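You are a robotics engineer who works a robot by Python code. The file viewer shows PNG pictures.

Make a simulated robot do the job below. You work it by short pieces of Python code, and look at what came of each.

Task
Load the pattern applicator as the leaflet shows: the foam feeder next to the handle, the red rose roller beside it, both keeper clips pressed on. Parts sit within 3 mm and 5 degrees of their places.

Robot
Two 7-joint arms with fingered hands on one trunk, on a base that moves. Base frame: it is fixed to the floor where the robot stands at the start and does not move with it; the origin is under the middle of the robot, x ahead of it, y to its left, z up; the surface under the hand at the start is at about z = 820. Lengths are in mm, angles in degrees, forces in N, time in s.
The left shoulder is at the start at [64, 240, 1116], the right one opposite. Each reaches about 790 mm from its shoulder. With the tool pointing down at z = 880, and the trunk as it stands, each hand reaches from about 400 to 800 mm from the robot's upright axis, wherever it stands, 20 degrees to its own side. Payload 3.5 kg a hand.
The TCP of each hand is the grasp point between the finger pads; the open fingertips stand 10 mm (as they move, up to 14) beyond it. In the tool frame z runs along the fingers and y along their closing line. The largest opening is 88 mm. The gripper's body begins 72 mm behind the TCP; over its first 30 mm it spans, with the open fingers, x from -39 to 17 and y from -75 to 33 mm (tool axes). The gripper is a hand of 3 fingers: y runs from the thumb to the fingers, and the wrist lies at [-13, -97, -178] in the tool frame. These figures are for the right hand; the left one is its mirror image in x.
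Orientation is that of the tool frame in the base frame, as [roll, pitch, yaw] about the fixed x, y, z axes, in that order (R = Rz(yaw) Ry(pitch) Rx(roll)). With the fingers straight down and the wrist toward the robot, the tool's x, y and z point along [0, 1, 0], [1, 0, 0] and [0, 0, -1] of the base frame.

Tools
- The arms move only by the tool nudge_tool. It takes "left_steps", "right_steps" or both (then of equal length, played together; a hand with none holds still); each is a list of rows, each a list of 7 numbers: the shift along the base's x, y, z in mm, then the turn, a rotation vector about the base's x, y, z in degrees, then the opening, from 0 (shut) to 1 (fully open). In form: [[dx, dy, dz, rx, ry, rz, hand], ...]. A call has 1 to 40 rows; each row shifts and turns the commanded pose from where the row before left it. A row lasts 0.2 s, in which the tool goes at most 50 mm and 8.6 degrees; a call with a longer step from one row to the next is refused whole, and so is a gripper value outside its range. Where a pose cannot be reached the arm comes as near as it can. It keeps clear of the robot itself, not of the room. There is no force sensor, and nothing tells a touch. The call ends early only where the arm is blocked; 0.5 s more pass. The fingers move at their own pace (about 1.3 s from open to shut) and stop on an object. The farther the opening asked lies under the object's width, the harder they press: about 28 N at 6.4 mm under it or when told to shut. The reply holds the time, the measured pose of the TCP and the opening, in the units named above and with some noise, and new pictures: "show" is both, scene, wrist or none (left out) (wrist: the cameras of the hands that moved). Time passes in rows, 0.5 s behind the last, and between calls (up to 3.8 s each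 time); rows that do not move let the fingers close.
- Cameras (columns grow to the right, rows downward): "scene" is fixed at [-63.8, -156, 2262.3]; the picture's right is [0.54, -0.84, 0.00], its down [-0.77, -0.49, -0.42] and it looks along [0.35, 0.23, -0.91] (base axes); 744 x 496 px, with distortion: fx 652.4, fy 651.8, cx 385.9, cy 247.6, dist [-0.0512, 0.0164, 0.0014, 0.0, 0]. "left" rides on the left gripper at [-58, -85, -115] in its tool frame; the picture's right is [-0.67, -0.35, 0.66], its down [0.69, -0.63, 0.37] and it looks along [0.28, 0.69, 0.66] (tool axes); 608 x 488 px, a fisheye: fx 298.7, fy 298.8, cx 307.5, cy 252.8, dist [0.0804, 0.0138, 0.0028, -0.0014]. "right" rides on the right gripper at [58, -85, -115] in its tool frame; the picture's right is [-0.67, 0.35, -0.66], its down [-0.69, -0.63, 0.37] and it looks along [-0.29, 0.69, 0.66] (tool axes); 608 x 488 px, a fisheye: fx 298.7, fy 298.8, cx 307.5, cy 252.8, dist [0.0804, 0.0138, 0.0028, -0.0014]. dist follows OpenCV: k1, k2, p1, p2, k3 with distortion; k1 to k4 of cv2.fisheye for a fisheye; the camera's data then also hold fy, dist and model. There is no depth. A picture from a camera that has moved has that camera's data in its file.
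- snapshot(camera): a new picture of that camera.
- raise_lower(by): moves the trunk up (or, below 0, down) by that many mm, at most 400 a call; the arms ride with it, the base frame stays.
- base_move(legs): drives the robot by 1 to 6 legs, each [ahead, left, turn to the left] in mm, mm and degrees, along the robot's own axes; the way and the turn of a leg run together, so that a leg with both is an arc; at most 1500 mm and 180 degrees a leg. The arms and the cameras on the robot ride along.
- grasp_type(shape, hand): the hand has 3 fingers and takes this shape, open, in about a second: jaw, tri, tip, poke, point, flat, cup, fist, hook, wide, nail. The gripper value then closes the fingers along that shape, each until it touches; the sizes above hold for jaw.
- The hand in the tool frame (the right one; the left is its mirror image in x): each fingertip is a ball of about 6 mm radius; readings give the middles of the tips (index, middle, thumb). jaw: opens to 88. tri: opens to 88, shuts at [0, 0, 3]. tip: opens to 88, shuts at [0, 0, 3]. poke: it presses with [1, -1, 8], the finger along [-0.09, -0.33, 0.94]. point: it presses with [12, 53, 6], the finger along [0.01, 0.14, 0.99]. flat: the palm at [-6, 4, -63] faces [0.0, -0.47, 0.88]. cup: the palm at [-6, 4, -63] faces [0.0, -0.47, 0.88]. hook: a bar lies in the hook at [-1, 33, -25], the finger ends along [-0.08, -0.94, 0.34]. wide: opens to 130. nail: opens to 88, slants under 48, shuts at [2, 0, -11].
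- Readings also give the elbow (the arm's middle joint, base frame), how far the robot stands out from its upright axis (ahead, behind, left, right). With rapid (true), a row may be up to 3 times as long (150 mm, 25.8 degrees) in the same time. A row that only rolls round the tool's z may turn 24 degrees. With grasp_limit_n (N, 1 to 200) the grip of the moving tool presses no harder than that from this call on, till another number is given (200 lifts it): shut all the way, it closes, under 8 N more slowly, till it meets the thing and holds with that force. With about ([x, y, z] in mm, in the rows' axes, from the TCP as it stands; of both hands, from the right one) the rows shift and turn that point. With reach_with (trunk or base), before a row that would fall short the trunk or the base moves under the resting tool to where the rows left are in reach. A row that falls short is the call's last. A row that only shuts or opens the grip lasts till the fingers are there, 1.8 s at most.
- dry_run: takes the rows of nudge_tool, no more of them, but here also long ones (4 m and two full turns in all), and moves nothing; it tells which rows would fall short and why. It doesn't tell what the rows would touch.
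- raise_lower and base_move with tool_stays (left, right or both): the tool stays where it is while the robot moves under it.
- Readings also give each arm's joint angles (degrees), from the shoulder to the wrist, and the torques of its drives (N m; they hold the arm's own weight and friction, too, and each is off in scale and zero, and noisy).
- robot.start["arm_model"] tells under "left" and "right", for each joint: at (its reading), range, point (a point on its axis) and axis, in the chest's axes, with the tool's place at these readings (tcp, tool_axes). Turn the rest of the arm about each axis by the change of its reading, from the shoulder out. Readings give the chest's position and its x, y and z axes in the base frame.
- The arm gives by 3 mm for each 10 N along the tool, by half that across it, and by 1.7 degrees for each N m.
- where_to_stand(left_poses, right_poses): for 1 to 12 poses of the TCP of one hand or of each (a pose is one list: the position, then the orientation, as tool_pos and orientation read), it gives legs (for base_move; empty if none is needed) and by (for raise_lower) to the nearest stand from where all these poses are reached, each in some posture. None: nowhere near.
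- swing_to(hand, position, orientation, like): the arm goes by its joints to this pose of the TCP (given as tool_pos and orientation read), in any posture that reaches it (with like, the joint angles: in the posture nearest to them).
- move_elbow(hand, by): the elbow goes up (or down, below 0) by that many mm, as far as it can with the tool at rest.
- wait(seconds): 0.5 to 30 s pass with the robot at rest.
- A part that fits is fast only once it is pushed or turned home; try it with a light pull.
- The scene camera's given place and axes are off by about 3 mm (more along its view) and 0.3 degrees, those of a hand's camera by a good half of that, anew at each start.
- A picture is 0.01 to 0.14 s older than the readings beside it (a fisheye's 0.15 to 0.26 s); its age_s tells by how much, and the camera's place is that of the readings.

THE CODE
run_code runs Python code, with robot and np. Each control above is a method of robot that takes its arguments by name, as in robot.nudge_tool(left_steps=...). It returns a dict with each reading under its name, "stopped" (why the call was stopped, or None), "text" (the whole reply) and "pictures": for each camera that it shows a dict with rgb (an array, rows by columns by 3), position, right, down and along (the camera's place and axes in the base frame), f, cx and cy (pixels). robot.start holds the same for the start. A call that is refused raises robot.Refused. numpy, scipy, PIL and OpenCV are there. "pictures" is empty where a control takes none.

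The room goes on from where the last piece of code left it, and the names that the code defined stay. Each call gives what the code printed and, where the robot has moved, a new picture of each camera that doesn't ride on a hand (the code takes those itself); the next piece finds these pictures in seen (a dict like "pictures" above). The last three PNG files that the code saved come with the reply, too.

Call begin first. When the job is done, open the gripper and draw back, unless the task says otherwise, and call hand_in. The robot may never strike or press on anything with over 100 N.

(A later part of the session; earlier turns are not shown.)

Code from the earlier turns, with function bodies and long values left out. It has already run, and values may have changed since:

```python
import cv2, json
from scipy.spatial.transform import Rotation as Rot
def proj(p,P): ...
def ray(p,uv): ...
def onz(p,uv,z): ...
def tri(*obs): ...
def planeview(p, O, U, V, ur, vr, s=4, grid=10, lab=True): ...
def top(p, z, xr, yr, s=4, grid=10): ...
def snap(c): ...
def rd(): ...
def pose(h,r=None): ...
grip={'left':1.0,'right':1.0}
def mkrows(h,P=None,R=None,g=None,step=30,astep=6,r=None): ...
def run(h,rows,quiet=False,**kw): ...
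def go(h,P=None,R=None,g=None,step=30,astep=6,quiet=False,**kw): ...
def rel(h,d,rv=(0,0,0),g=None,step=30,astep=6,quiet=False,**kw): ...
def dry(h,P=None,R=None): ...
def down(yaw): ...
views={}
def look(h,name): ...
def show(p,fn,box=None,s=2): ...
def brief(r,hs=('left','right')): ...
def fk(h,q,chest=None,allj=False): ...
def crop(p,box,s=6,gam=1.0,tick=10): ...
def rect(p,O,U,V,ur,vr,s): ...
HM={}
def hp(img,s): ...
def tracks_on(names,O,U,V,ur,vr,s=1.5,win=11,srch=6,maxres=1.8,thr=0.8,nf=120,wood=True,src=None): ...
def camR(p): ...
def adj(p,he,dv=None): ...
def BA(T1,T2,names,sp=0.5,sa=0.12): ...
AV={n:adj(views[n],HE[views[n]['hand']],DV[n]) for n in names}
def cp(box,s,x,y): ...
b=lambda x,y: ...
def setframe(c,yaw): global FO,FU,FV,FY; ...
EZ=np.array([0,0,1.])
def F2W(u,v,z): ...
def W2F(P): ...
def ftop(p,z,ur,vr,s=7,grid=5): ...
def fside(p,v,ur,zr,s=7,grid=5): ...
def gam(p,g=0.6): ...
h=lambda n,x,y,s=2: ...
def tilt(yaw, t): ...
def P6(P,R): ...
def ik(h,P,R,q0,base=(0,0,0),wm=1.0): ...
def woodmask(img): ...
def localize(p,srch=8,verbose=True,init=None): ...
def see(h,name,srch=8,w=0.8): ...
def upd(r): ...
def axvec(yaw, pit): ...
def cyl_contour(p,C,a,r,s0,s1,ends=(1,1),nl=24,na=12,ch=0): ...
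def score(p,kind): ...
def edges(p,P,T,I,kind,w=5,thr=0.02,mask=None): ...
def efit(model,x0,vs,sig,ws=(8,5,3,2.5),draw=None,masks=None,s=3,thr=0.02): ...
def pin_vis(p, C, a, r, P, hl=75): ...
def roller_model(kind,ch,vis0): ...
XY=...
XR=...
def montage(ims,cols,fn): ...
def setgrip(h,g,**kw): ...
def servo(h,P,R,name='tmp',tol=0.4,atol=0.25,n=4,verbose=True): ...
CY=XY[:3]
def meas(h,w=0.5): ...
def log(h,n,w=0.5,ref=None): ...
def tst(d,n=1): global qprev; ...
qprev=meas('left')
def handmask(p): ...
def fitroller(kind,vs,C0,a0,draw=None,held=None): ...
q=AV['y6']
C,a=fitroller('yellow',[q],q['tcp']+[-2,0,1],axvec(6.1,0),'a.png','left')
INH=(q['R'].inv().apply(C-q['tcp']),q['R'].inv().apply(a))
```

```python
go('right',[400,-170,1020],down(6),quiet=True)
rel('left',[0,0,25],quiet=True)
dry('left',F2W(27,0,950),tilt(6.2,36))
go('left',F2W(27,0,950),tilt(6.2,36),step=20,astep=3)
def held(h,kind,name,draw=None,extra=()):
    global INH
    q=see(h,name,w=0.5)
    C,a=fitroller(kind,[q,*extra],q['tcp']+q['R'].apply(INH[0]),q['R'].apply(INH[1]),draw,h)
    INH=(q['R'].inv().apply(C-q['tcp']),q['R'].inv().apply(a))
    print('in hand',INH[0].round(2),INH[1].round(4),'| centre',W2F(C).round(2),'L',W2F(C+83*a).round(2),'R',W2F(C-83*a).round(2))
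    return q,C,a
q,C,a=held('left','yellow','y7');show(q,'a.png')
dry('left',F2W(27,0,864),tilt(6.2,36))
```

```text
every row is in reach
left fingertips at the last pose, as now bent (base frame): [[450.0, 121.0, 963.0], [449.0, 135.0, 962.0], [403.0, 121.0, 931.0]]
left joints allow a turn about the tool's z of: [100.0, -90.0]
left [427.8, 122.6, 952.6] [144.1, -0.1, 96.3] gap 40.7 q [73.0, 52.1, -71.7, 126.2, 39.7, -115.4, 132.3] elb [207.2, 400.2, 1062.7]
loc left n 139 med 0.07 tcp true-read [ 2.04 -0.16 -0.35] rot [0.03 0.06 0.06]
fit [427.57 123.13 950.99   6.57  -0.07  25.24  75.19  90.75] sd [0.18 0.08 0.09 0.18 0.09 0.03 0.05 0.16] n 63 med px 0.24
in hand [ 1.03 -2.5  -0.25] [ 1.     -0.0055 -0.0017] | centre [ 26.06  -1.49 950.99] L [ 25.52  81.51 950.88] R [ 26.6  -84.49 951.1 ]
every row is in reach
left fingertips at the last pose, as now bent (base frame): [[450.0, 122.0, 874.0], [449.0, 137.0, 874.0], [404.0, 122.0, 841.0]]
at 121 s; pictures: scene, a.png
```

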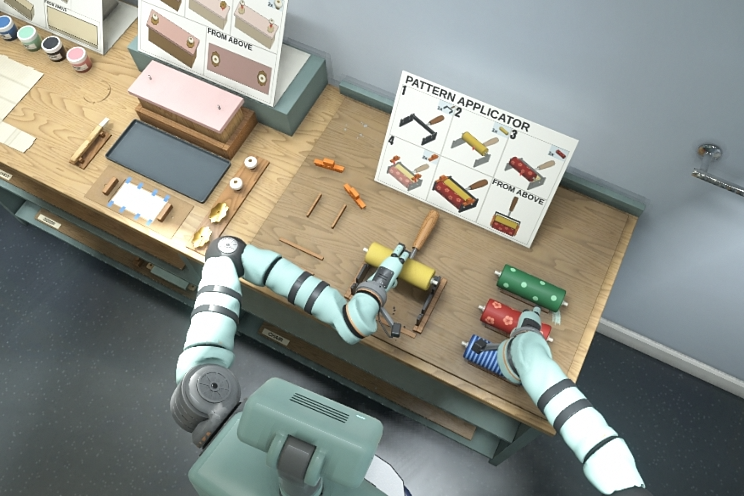

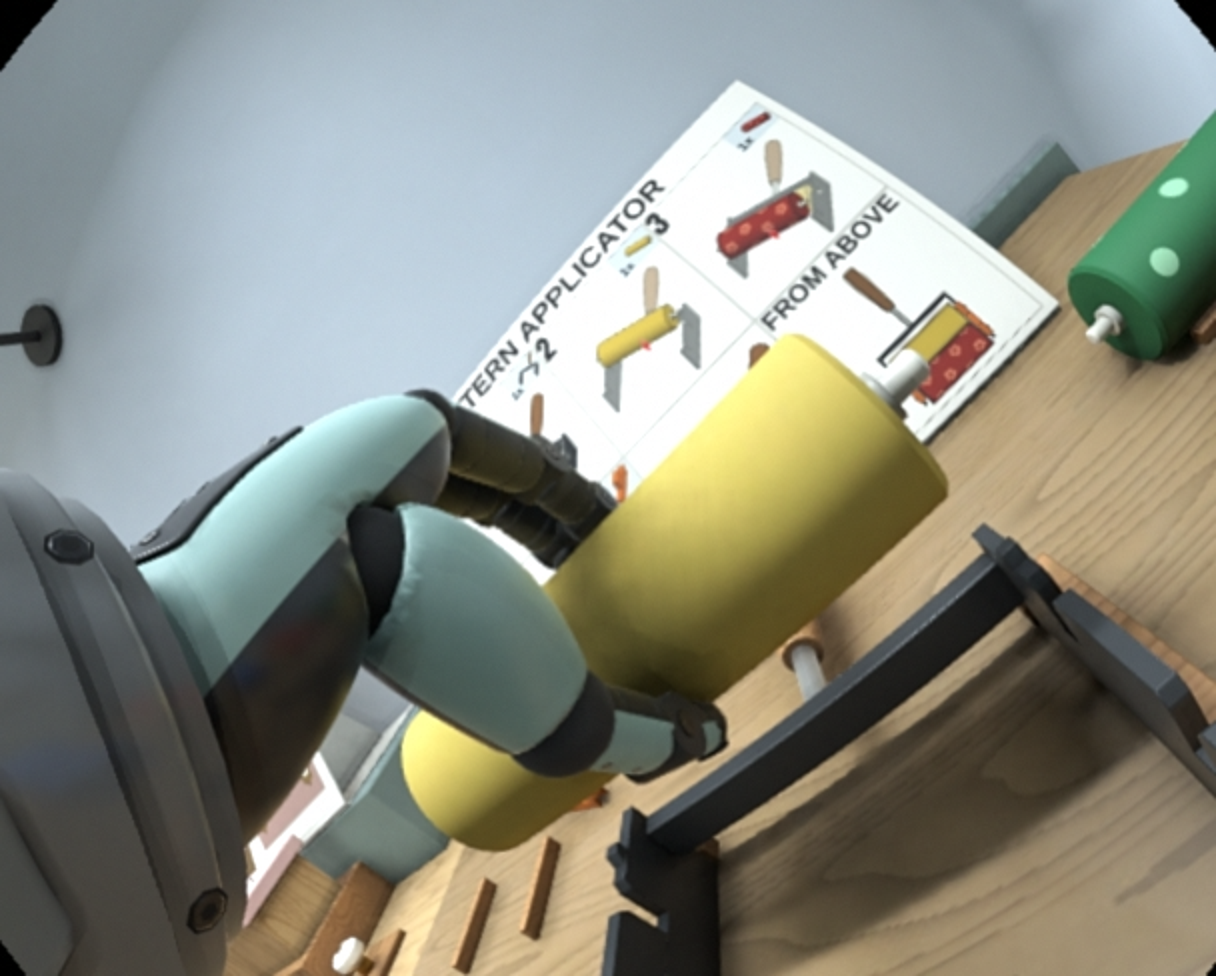

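```python
go('right',[470,-50,980],down(32))
rel('left',[1,1.5,-45],step=10,quiet=True)
pr=see('right','r11')
q,C,a=held('left','yellow','y8','a.png',[pr]);show(pr,'b.png')
```

```text
right joints allow a turn about the tool's z of: [130.0, -10.0]
right [471.0, -50.3, 978.8] [-179.7, 0.1, 122.0] gap 87.5 q [114.1, 50.4, -100.3, 93.0, -107.4, 48.5, -150.6] elb [225.6, -337.7, 1238.7]
loc right n 218 med 0.08 tcp true-read [ 1.43 -0.32  1.35] rot [-0.02 -0.02 -0.01]
loc left n 130 med 0.06 tcp true-read [1.67 1.76 0.06] rot [-0.09  0.13 -0.01]
fit [426.94 124.52 906.19   5.88  -0.3   25.54  75.2   89.5 ] sd [0.08 0.09 0.08 0.07 0.07 0.06 0.05 0.09] n 124 med px 0.36
in hand [-1.91 -2.84 -1.46] [1.     0.0021 0.0064] | centre [ 25.59  -0.04 906.19] L [ 26.05  82.96 905.75] R [ 25.12 -83.04 906.62]
at 126 s; pictures: scene, a.png, b.png
```

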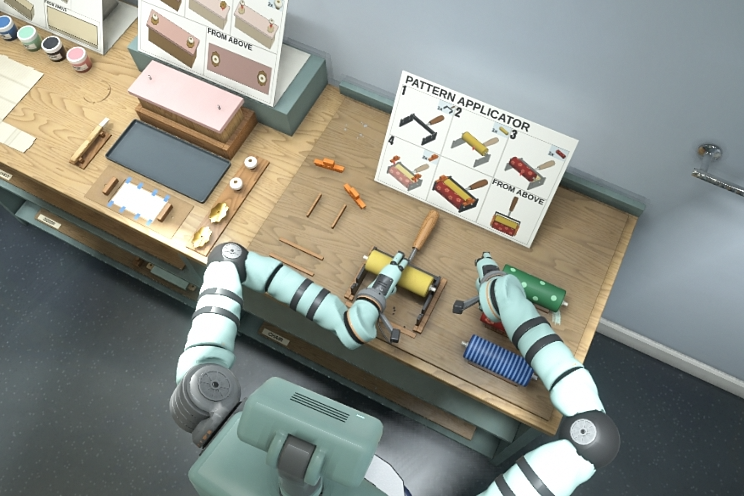

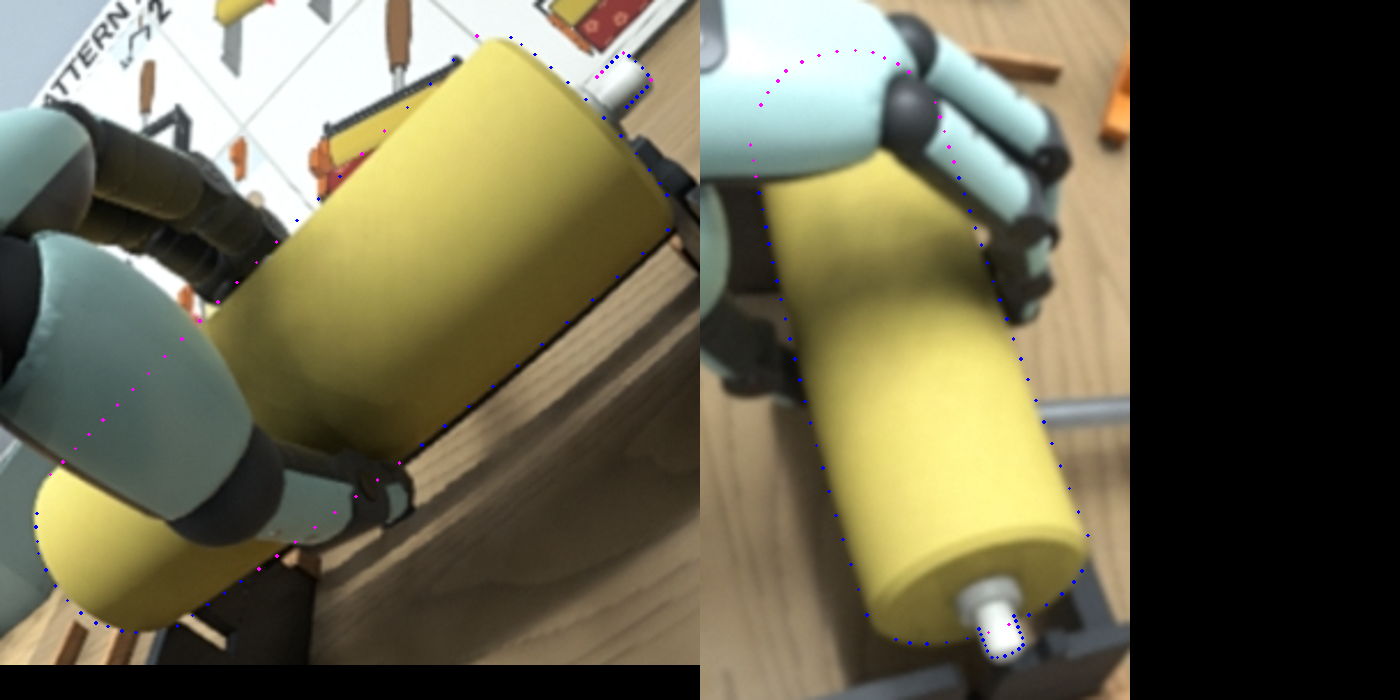

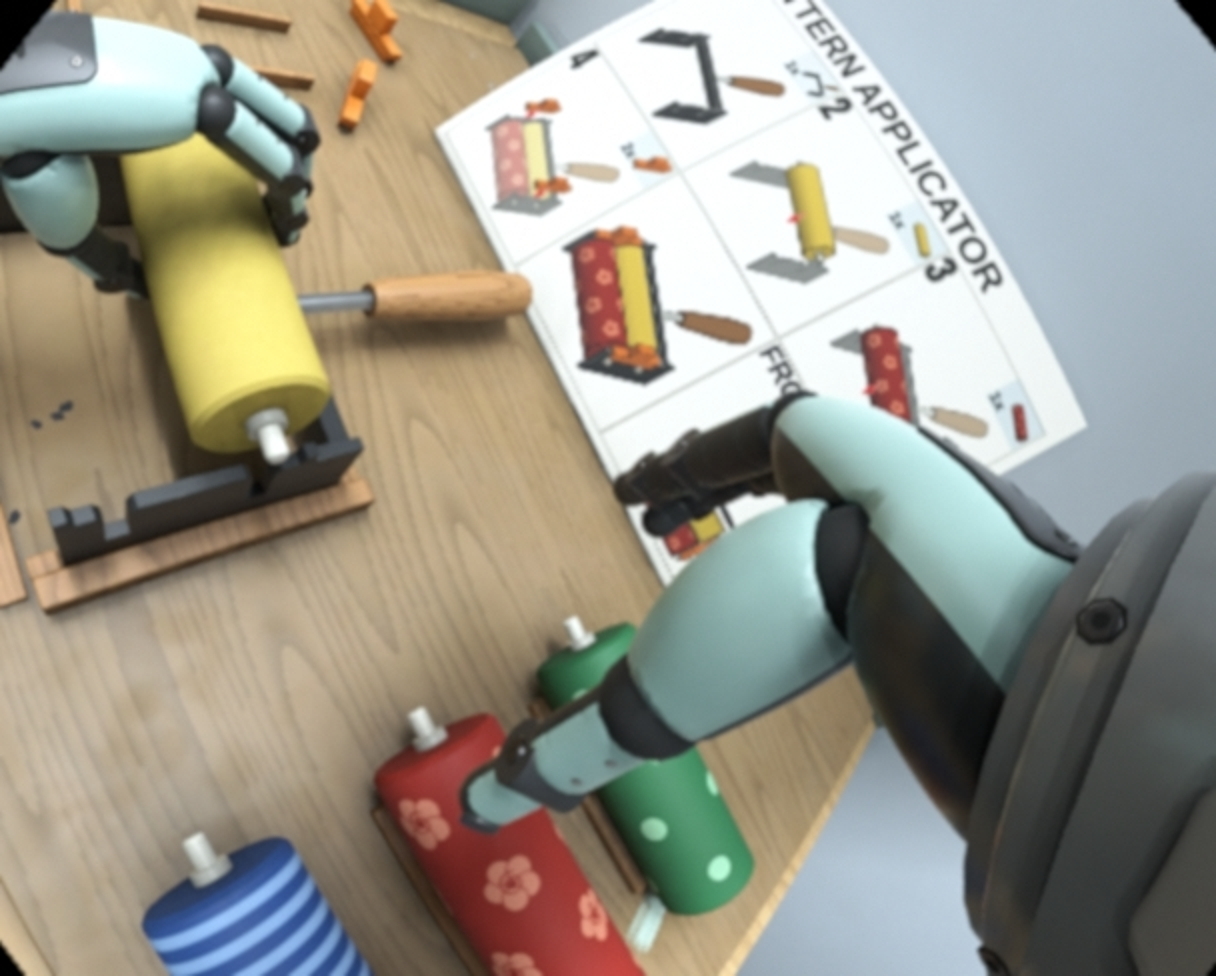

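```python
pr=see('right','r12');pl=see('left','y9')
print(pr['tcp'],AV['r11']['tcp'],pl['tcp'],AV['y8']['tcp'])
for vs in ([pr],[pl],[pl,pr]):
    C1,a1=fitroller('yellow',vs,C,a,'a.png','left');print(W2F(C1).round(2),pl['R'].inv().apply(C1-pl['tcp']).round(2))
montage([ftop(pr,906,(0,60),(-100,-60),10),ftop(pl,906,(0,60),(-100,-60),10),ftop(pr,882.1,(10,75),(-100,-60),10),ftop(pl,882.1,(10,75),(-100,-60),10)],4,'b.png')
```

```text
loc right n 220 med 0.08 tcp true-read [ 1.45 -0.31  1.35] rot [-0.02 -0.01 -0.02]
loc left n 129 med 0.06 tcp true-read [ 1.71  1.7  -0.06] rot [-0.09  0.11 -0.  ]
[472.34693961 -51.01091748 980.35015097] [472.32504152 -51.01608198 980.34697597] [429.90597365 126.69846478 906.54221462] [429.87356209 126.75587732 906.6592621 ]
fit [426.73 122.5  906.68   5.4   -2.19  25.24  75.2   89.53] sd [0.18 0.28 0.51 0.19 0.52 0.03 0.05 0.1 ] n 68 med px 0.17
[ 25.16  -2.03 906.68] [-3.83 -2.85 -2.22]
fit [426.7  124.39 905.76   5.99  -0.43  25.24  75.19  89.6 ] sd [0.22 0.09 0.13 0.2  0.11 0.03 0.05 0.11] n 54 med px 0.37
[ 25.34  -0.15 905.76] [-1.95 -3.25 -1.37]
fit [426.96 124.21 905.76   6.07  -0.37  25.37  75.2   89.56] sd [0.08 0.08 0.09 0.08 0.08 0.05 0.05 0.08] n 120 med px 0.36
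[ 25.57  -0.35 905.76] [-2.15 -3.06 -1.23]
at 127 s; pictures: scene, a.png, b.png
```

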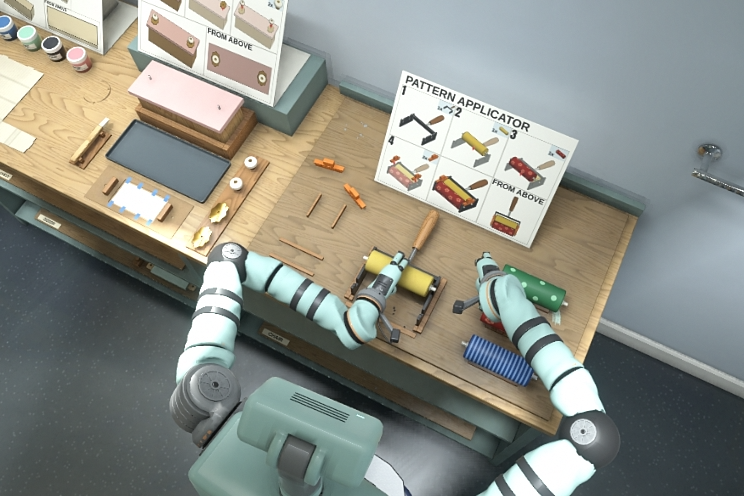

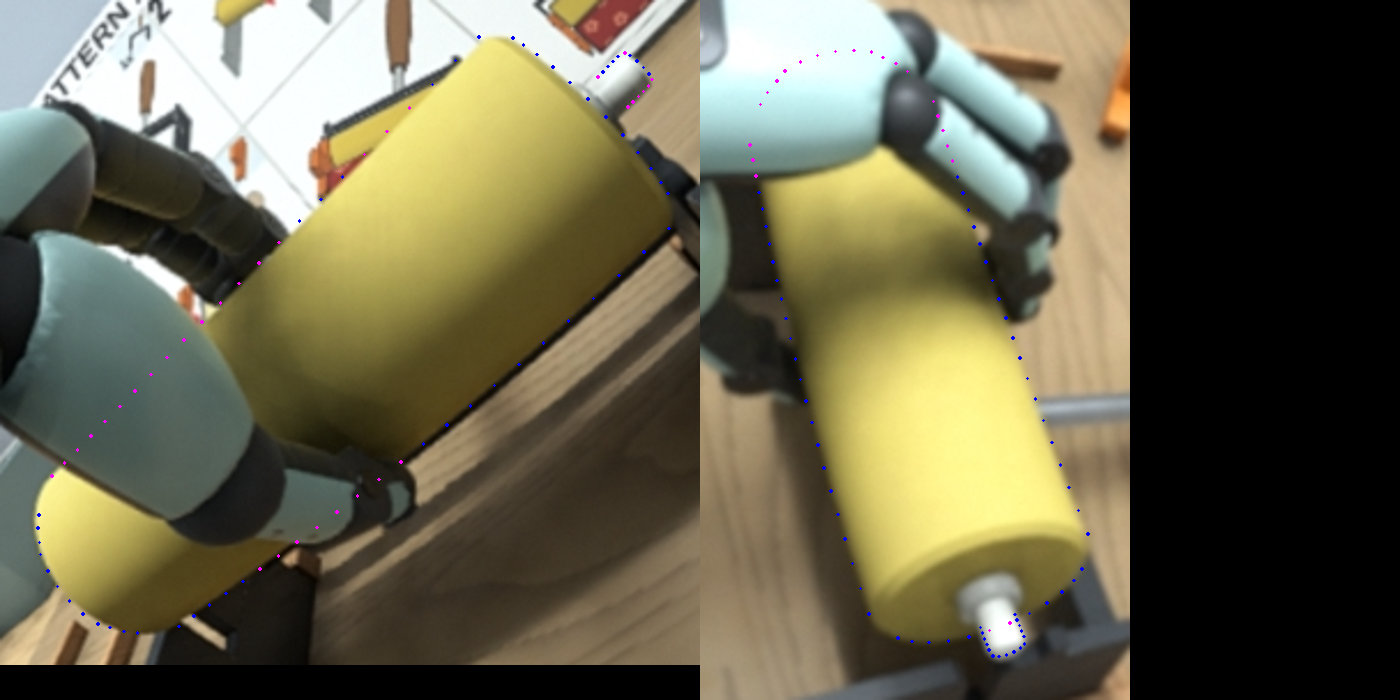

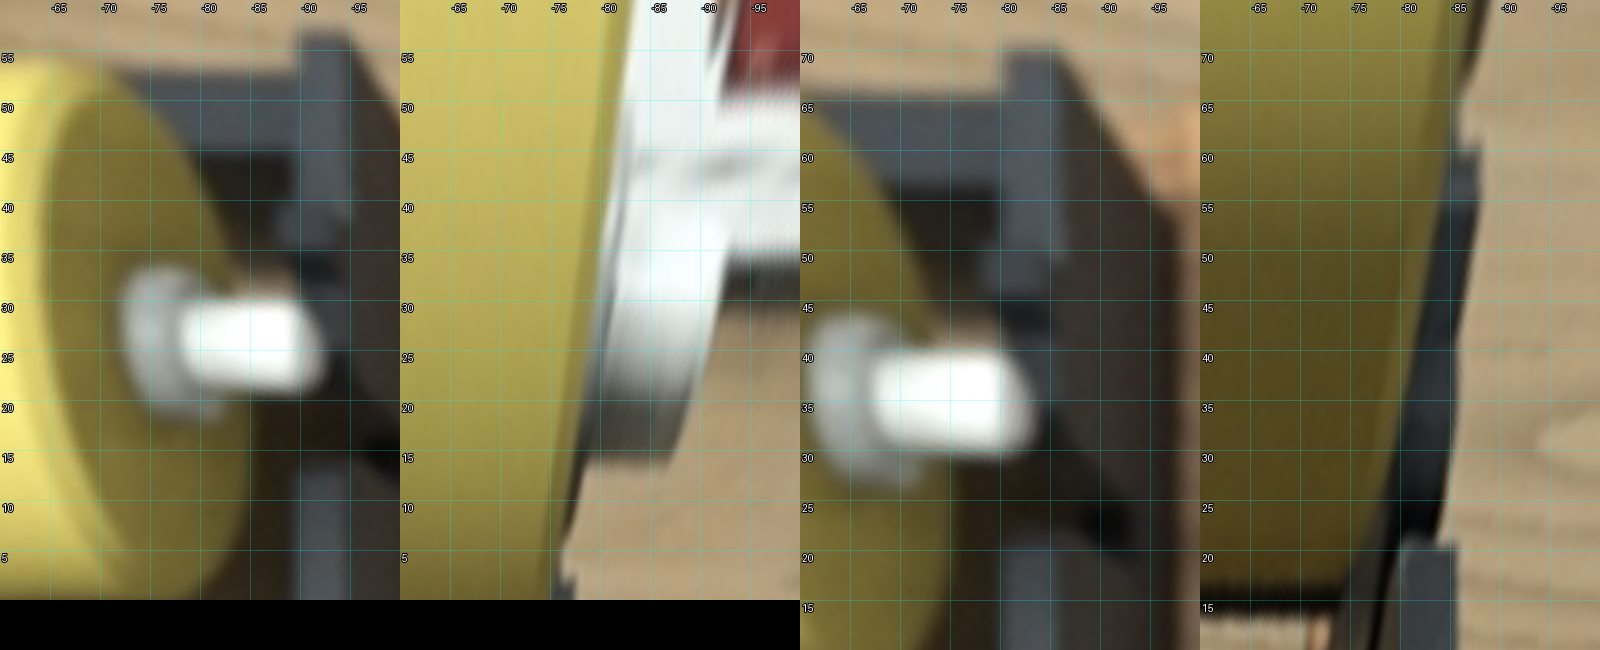

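```python
montage([crop(AV[n],(380,160,490,270),5) for n in ['y6','y7','y9']]+[crop(AV[n],(190,330,300,440),5) for n in ['y6','y7','y9']],3,'a.png')
for n in ['y6','y7','y8','y9']:
    q=AV[n];print(n,q['R'].inv().apply(q['position']-q['tcp']).round(2),q['R'].inv().apply(q['along']).round(4))
print(rd()['left_fingertips'],rd()['left_finger_gap'])
```

```text
y6 [ -57.25  -81.06 -113.96] [0.2882 0.6908 0.6631]
y7 [ -57.79  -83.15 -112.56] [0.2881 0.6923 0.6616]
y8 [ -60.19  -82.41 -112.14] [0.289  0.6928 0.6607]
y9 [ -60.19  -82.41 -112.14] [0.2889 0.6928 0.6608]
[[-4.8, 24.3, 2.5], [8.7, 23.9, 3.6], [-0.2, -32.3, 2.8]] 41.5
at 127 s; pictures: a.png
```

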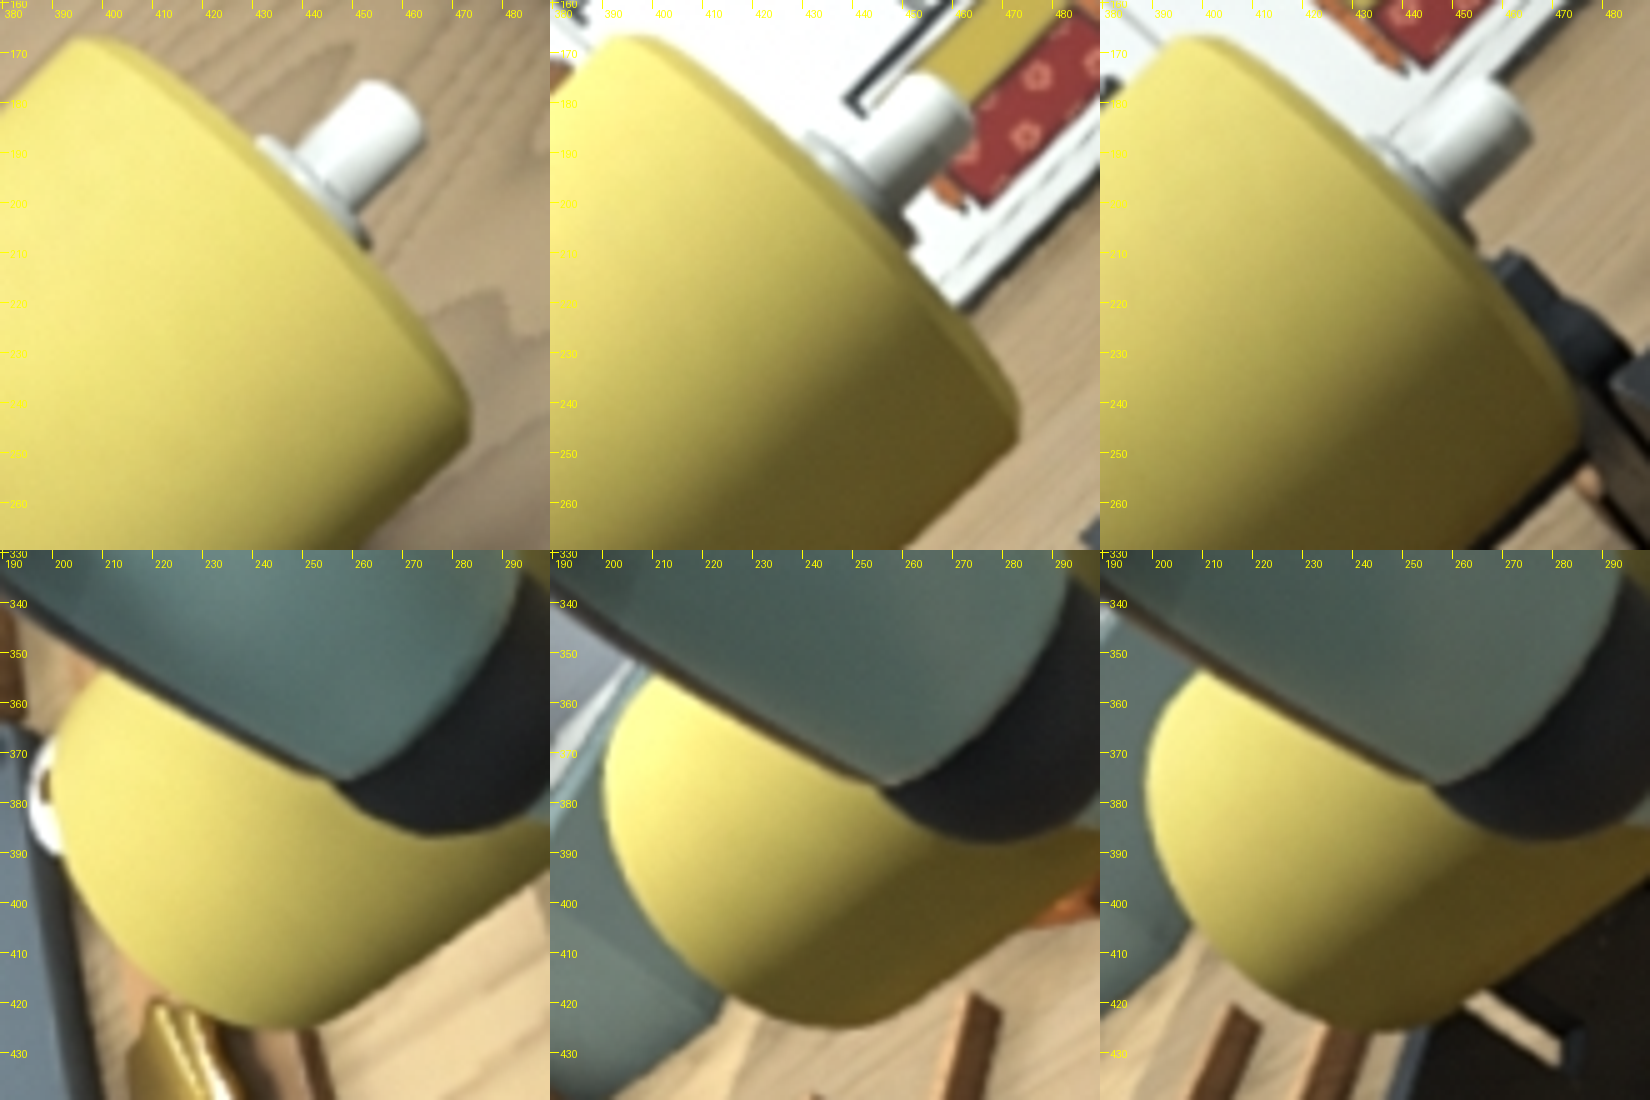

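```python
CT={}
for hh in ['left','right']:
    A=[];B=[];A2=[]
    for n,p in views.items():
        if p['hand']!=hh or 'tcp' not in p or n not in AV: continue
        q=AV[n]
        A.append(p['R'].inv().apply(q['position']-p['tcp']));B.append(p['R'].inv()*Rot.from_matrix(camR(q)))
        A2.append(p['R'].inv().apply(p['position']-p['tcp']))
    A=np.array(A);Bm=Rot.concatenate(B).mean()
    print(hh,len(A),'true cam - read tcp',A.mean(0).round(2),A.std(0).round(2),'| given cam - read tcp',np.mean(A2,0).round(2),np.std(A2,0).round(2),'rot sd',np.std([(b*Bm.inv()).as_rotvec(degrees=True) for b in B],0).round(2))
    CT[hh]=(A.mean(0),Bm)
_loc=localize
def localize(p,srch=8,verbose=True,init=None):
    q=_loc(p,srch,False,init)
    q['R']=Rot.from_matrix(camR(q))*CT[p['hand']][1].inv()
    q['tcp']=q['position']-q['R'].apply(CT[p['hand']][0])
    if verbose: print('loc',p['hand'],'dv',q['dv'].round(2),'tcp',q['tcp'].round(2),'true-read',(q['tcp']-p['tcp']).round(2))
    return q
def tst(d,n=1):
    global qprev
    run('left',[[*d,0,0,0,grip['left']]]*n,quiet=True);q=meas('left')
    print(d,n,'extra',(q['tcp']-qprev['tcp']-n*np.array(d)).round(2),'rot',(q['R']*qprev['R'].inv()).as_rotvec(degrees=True).round(2),'bias',(q['tcp']-q['tcp_read']).round(1));qprev=q
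qprev=meas('left')
for d,n in [([0,0,.3],1),([0,0,1],1),([0,0,3],1),([0,0,-.5],4),([0,0,-.5],4),([0,1,0],1),([0,-1,0],1),([1,0,0],1),([.5,0,0],1)]: tst(d,n)
```

```text
left 20 true cam - read tcp [ -58.02  -81.04 -112.83] [0.83 0.68 0.81] | given cam - read tcp [ -57.51  -83.14 -113.22] [1.4  1.07 0.74] rot sd [0.06 0.07 0.06]
right 14 true cam - read tcp [  56.55  -81.41 -115.55] [0.59 0.56 0.59] | given cam - read tcp [  57.93  -84.35 -115.44] [0.75 0.83 1.08] rot sd [0.05 0.06 0.07]
[0, 0, 0.3] 1 extra [ 0.06 -0.02 -0.32] rot [ 0.   -0.01  0.  ] bias [ 1.2 -0.3 -1.1]
[0, 0, 1] 1 extra [ 0.3  -0.23  0.29] rot [-0.01  0.01 -0.01] bias [ 1.7 -0.1 -1.2]
[0, 0, 3] 1 extra [0.07 0.35 0.1 ] rot [ 0.02 -0.    0.02] bias [ 1.7  0.4 -1.7]
[0, 0, -0.5] 4 extra [-0.41 -0.27 -0.1 ] rot [-0.01  0.01 -0.01] bias [ 1.   0.4 -0.5]
[0, 0, -0.5] 4 extra [-0.13  0.16 -0.4 ] rot [ 0.01  0.03 -0.01] bias [ 0.4  0.6 -0.8]
[0, 1, 0] 1 extra [-0.03 -0.43  0.06] rot [-0.   -0.05 -0.  ] bias [ 0.6  0.6 -1.1]
[0, -1, 0] 1 extra [-0.43 -0.02  0.09] rot [0.01 0.04 0.  ] bias [ 0.9  0.5 -1. ]
[1, 0, 0] 1 extra [0.33 0.29 0.04] rot [-0.02 -0.03  0.  ] bias [ 1.3 -0.7 -0.9]
[0.5, 0, 0] 1 extra [-0.61  0.02  0.14] rot [ 0.01  0.03 -0.01] bias [ 1.2 -0.6 -0.8]
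at 138 s; pictures: scene
```

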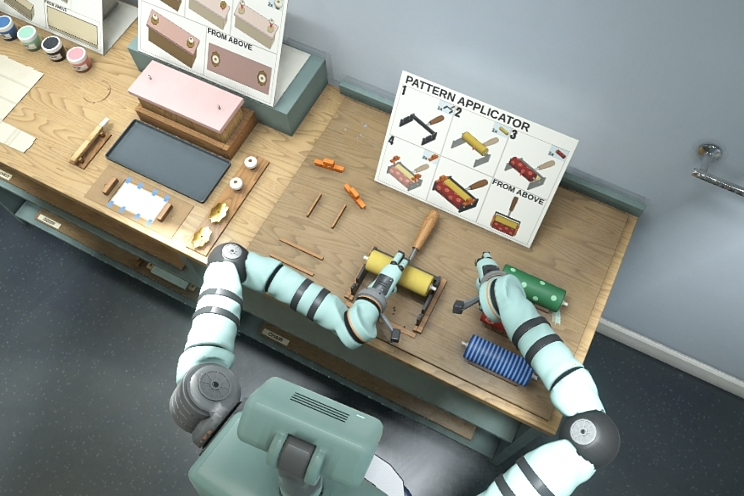

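```python
def held2(h,kind,name,draw=None,C0=None,a0=None):
    global INH
    o='left' if h=='right' else 'right'
    q=see(h,name,w=0.5);po=see(o,name+'o',w=0.5)
    C,a=fitroller(kind,[q,po],q['tcp']+q['R'].apply(INH[0]) if C0 is None else C0,q['R'].apply(INH[1]) if a0 is None else a0,draw,h)
    INH=(q['R'].inv().apply(C-q['tcp']),q['R'].inv().apply(a))
    print('in hand',INH[0].round(2),INH[1].round(4),'| centre',W2F(C).round(2),'L',W2F(C+83*a).round(2),'R',W2F(C-83*a).round(2))
    return q,po,C,a
def align(h,q,C,a,T,step=3):
    rv=np.degrees(np.cross(a,FV));Rr=Rot.from_rotvec(rv,degrees=True)
    d=T-(q['tcp']+Rr.apply(C-q['tcp']))
    print('move',d.round(2),rv.round(2));rel(h,d,rv,step=step,quiet=True)
INH=(np.array([0,-1.7,-2.]),np.array([1.,0,0]))
q,po,C,a=held2('left','yellow','y10')
align('left',q,C,a,F2W(27.2,-0.1,892))
q,po,C,a=held2('left','yellow','y11','a.png')
```

```text
loc left dv [ 1.82 -0.22 -0.28 -0.03  0.12 -0.02] tcp [430.   124.51 905.68] true-read [ 1.2  -0.69 -0.82]
loc right dv [ 1.44 -0.28  1.38 -0.02 -0.01 -0.01] tcp [471.04 -50.79 979.09] true-read [ 0.14 -0.19  0.09]
fit [428.13 124.22 906.11   6.85  -0.07  25.56  75.17  89.58] sd [0.09 0.09 0.07 0.08 0.06 0.05 0.05 0.09] n 122 med px 0.29
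in hand [-0.08 -1.28 -1.46] [ 0.9999 -0.0091 -0.0046] | centre [ 26.73  -0.47 906.11] L [ 25.79  82.52 906.  ] R [ 27.68 -83.47 906.22]
move [  0.43   0.4  -14.11] [ 0.07  0.01 -0.65]
loc left dv [ 1.14 -0.23 -0.68 -0.01  0.07 -0.03] tcp [431.43 125.36 890.98] true-read [ 1.43  1.46 -0.12]
loc right dv [ 1.46 -0.28  1.37 -0.02 -0.   -0.01] tcp [471.06 -50.77 979.07] true-read [ 0.16 -0.17  0.07]
fit [429.67 125.32 891.56   5.47  -0.28  25.6   75.21  89.54] sd [0.11 0.08 0.11 0.1  0.09 0.06 0.05 0.08] n 121 med px 0.44
in hand [ 0.13 -1.09 -1.5 ] [1.     0.0005 0.0057] | centre [ 28.38   0.46 891.56] L [ 29.44  83.45 891.16] R [ 27.32 -82.54 891.96]
at 141 s; pictures: scene, a.png
```

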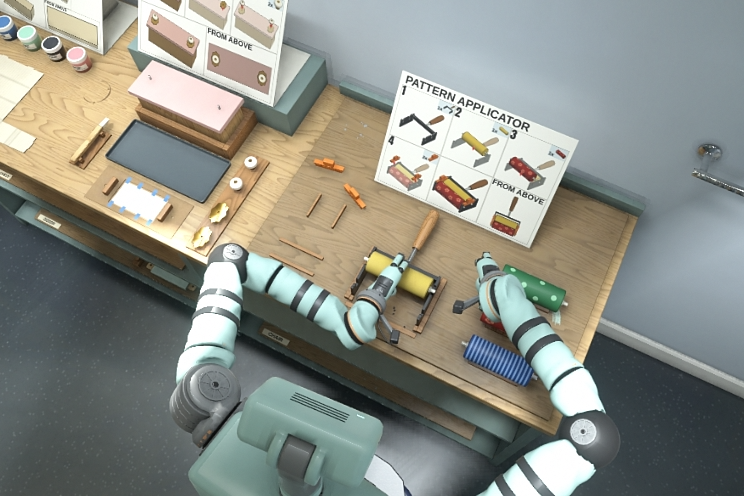

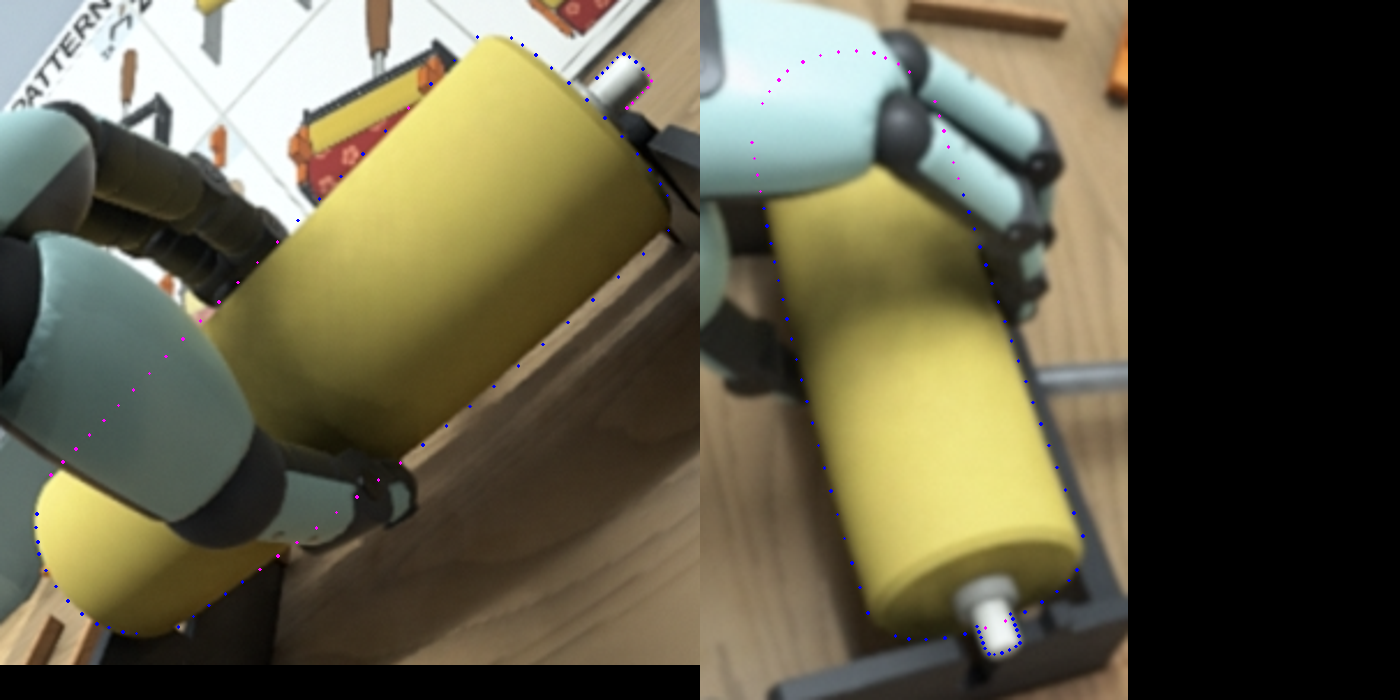

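```python
def frel(h,u,v,z,yaw=0,step=2,**kw): return rel(h,u*FU+v*FV+z*EZ,(0,0,yaw),step=step,quiet=True,**kw)
frel('left',-1.2,-0.6,-3,0.5)
q,po,C,a=held2('left','yellow','y12')
d=np.array([27.2,-0.1,881])-W2F(C);frel('left',0.7*d[0],0.7*d[1],d[2],step=1.5)
q,po,C,a=held2('left','yellow','y13')
montage([crop(q,(400,150,520,270),6,0.8),crop(po,(80,190,200,310),6,0.8)],2,'a.png')
```

```text
loc left dv [ 1.07 -0.25  0.14 -0.   -0.03 -0.04] tcp [430.44 124.32 887.53] true-read [ 0.34  0.32 -0.67]
loc right dv [ 1.41 -0.26  1.3  -0.02 -0.02 -0.01] tcp [471.02 -50.78 979.03] true-read [ 0.12 -0.18  0.03]
fit [428.51 124.67 888.2    6.03   0.27  25.56  75.19  89.62] sd [0.11 0.08 0.09 0.08 0.07 0.07 0.05 0.11] n 121 med px 0.52
in hand [ 0.55 -1.13 -1.64] [ 1.     -0.0018 -0.0072] | centre [ 27.17  -0.06 888.2 ] L [ 27.41  82.94 888.59] R [ 26.92 -83.06 887.82]
loc left dv [ 0.98 -0.79  0.76 -0.03  0.07  0.03] tcp [430.15 123.74 881.1 ] true-read [ 0.75  0.54 -2.2 ]
loc right dv [ 1.46 -0.24  1.41 -0.03 -0.   -0.01] tcp [471.05 -50.77 979.11] true-read [ 0.15 -0.17  0.11]
fit [428.39 123.8  881.83   6.    -3.12  25.52  75.19  89.59] sd [0.11 0.07 0.09 0.08 0.08 0.07 0.05 0.09] n 116 med px 0.55
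in hand [ 0.23 -0.99 -1.62] [ 0.9986 -0.0334  0.0401] | centre [ 26.95  -0.92 881.83] L [ 27.24  81.96 877.31] R [ 26.65 -83.79 886.36]
at 145 s; pictures: scene, a.png
```

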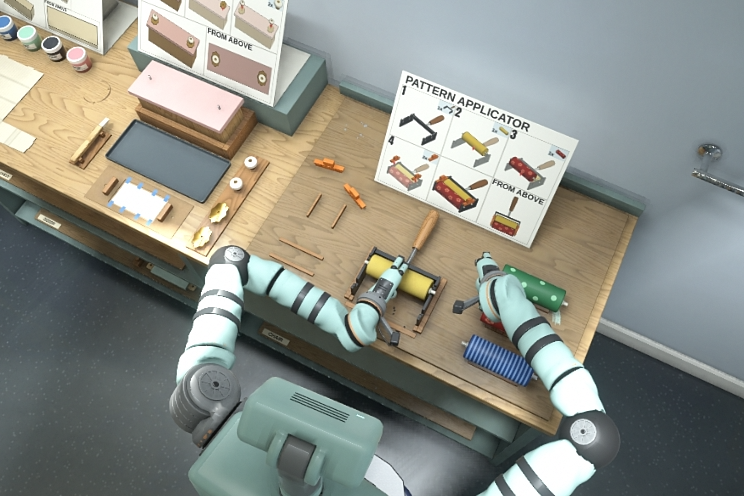

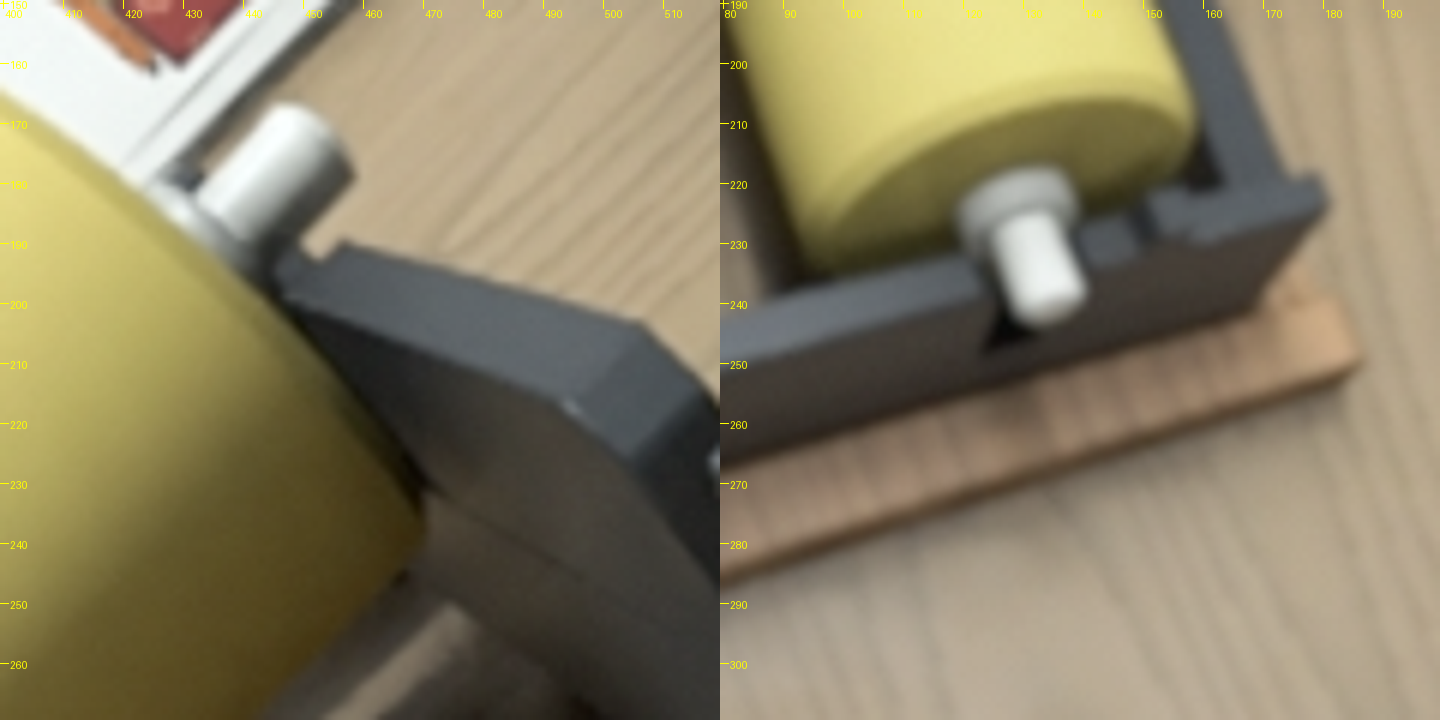

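```python
frel('left',0,1.5,0,step=0.5)
q,po,C,a=held2('left','yellow','y14')
montage([crop(q,(400,150,520,270),6,0.8),crop(po,(80,190,200,310),6,0.8)],2,'a.png')
```

```text
loc left dv [ 2.19  1.25 -1.12 -0.05 -0.11 -0.05] tcp [429.64 125.5  880.64] true-read [ 0.64  0.1  -1.46]
loc right dv [ 1.46 -0.3   1.4  -0.02  0.   -0.02] tcp [471.04 -50.72 979.09] true-read [ 0.14 -0.12  0.09]
fit [427.47 126.09 881.71   6.38   0.51  25.26  75.18  89.48] sd [0.1  0.08 0.08 0.08 0.08 0.03 0.05 0.1 ] n 122 med px 0.58
in hand [ 0.81 -1.08 -2.09] [ 0.9999 -0.0039 -0.0146] | centre [ 26.28   1.47 881.71] L [ 26.02  84.46 882.45] R [ 26.54 -81.53 880.96]
at 147 s; pictures: scene, a.png
```

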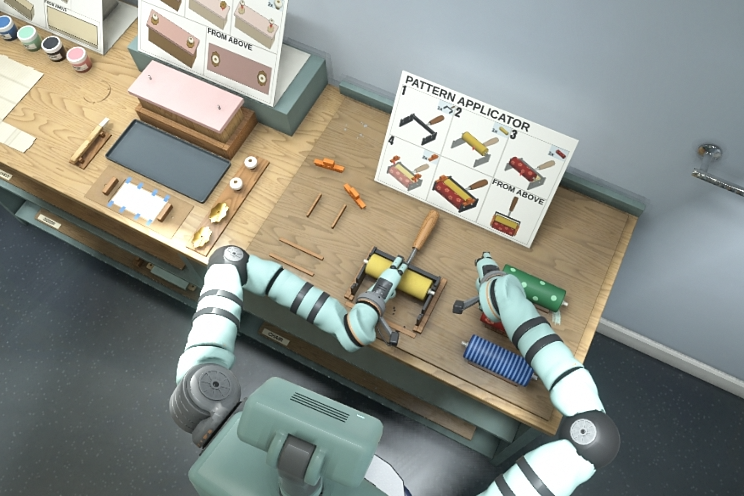

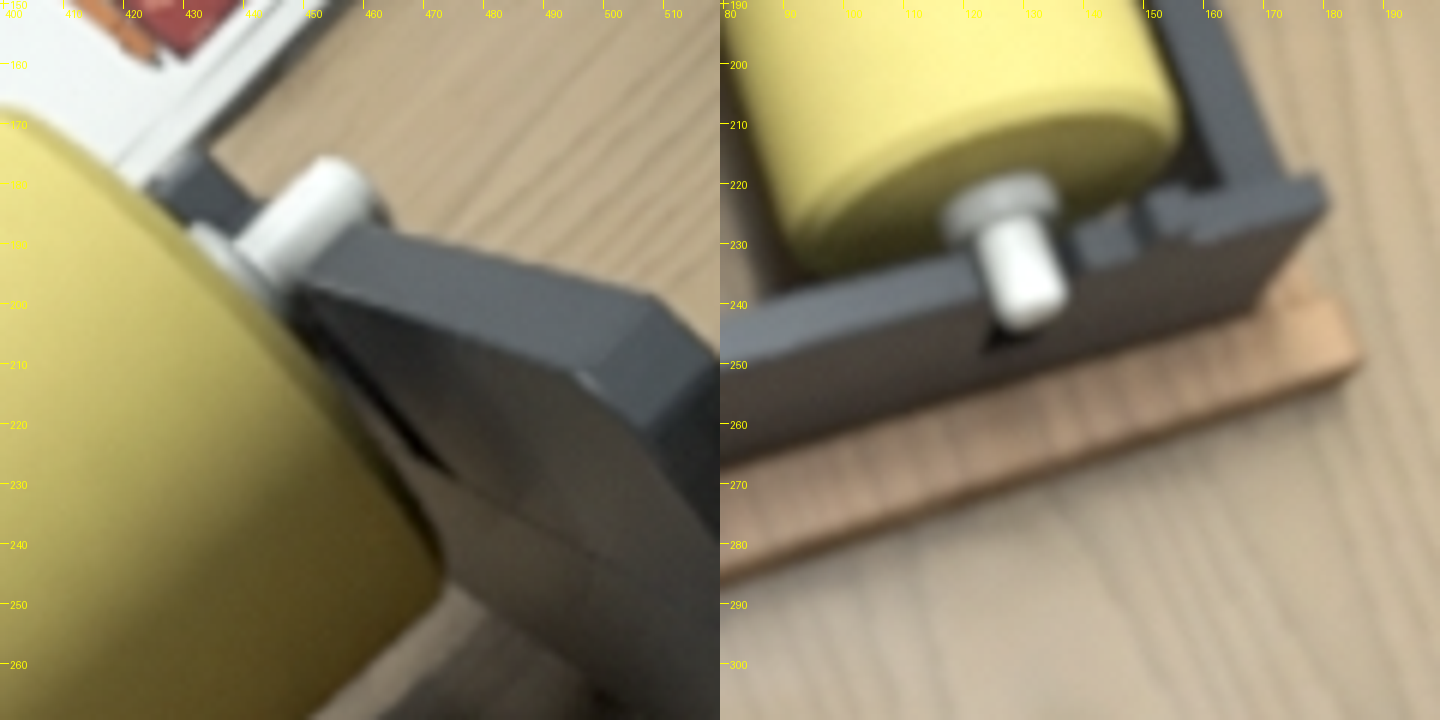

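```python
frel('left',0.8,-0.6,0,step=0.5)
frel('left',0,0,-6,step=1.5)
q,po,C,a=held2('left','yellow','y15')
i1=[crop(q,(400,150,520,270),5,0.8),crop(po,(80,190,200,310),5,0.8)]
if abs(a[2])<0.025 and C[2]<877.5:
    d=np.array([27.2,0.2,866])-W2F(C);frel('left',0.5*d[0],0.4*d[1],d[2],step=1.5)
    q,po,C,a=held2('left','yellow','y16')
montage(i1+[crop(q,(400,150,520,270),5,0.8),crop(po,(80,190,200,310),5,0.8)],2,'a.png');show(po,'b.png')
```

```text
loc left dv [ 0.99 -0.49  1.24  0.02  0.    0.1 ] tcp [430.4  124.58 874.83] true-read [ 0.6  -0.72 -1.27]
loc right dv [ 1.43 -0.26  1.38 -0.02 -0.01 -0.01] tcp [471.03 -50.78 979.1 ] true-read [ 0.13 -0.08  0.1 ]
fit [428.48 124.91 875.8    6.48  -0.12  25.47  75.2   89.55] sd [0.11 0.09 0.09 0.09 0.08 0.06 0.05 0.09] n 112 med px 0.49
in hand [ 0.53 -0.96 -1.89] [ 0.9999 -0.0116 -0.0056] | centre [ 27.16   0.18 875.8 ] L [ 26.75  83.18 875.62] R [ 27.56 -82.82 875.98]
loc left dv [ 2.07  0.55 -0.06 -0.14 -0.08 -0.06] tcp [431.01 125.25 864.5 ] true-read [ 0.41  0.15 -1.2 ]
loc right dv [ 1.41 -0.32  1.35 -0.02 -0.01 -0.01] tcp [471.   -50.81 979.06] true-read [ 0.1  -0.11  0.06]
fit [428.86 125.35 865.44   6.59   0.04  25.26  75.17  89.53] sd [0.11 0.1  0.1  0.1  0.11 0.03 0.06 0.09] n 96 med px 0.47
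in hand [ 0.31 -1.17 -2.01] [ 0.9999 -0.0116 -0.0096] | centre [ 27.59   0.57 865.44] L [ 27.03  83.57 865.49] R [ 28.14 -82.43 865.39]
at 152 s; pictures: scene, a.png, b.png
```

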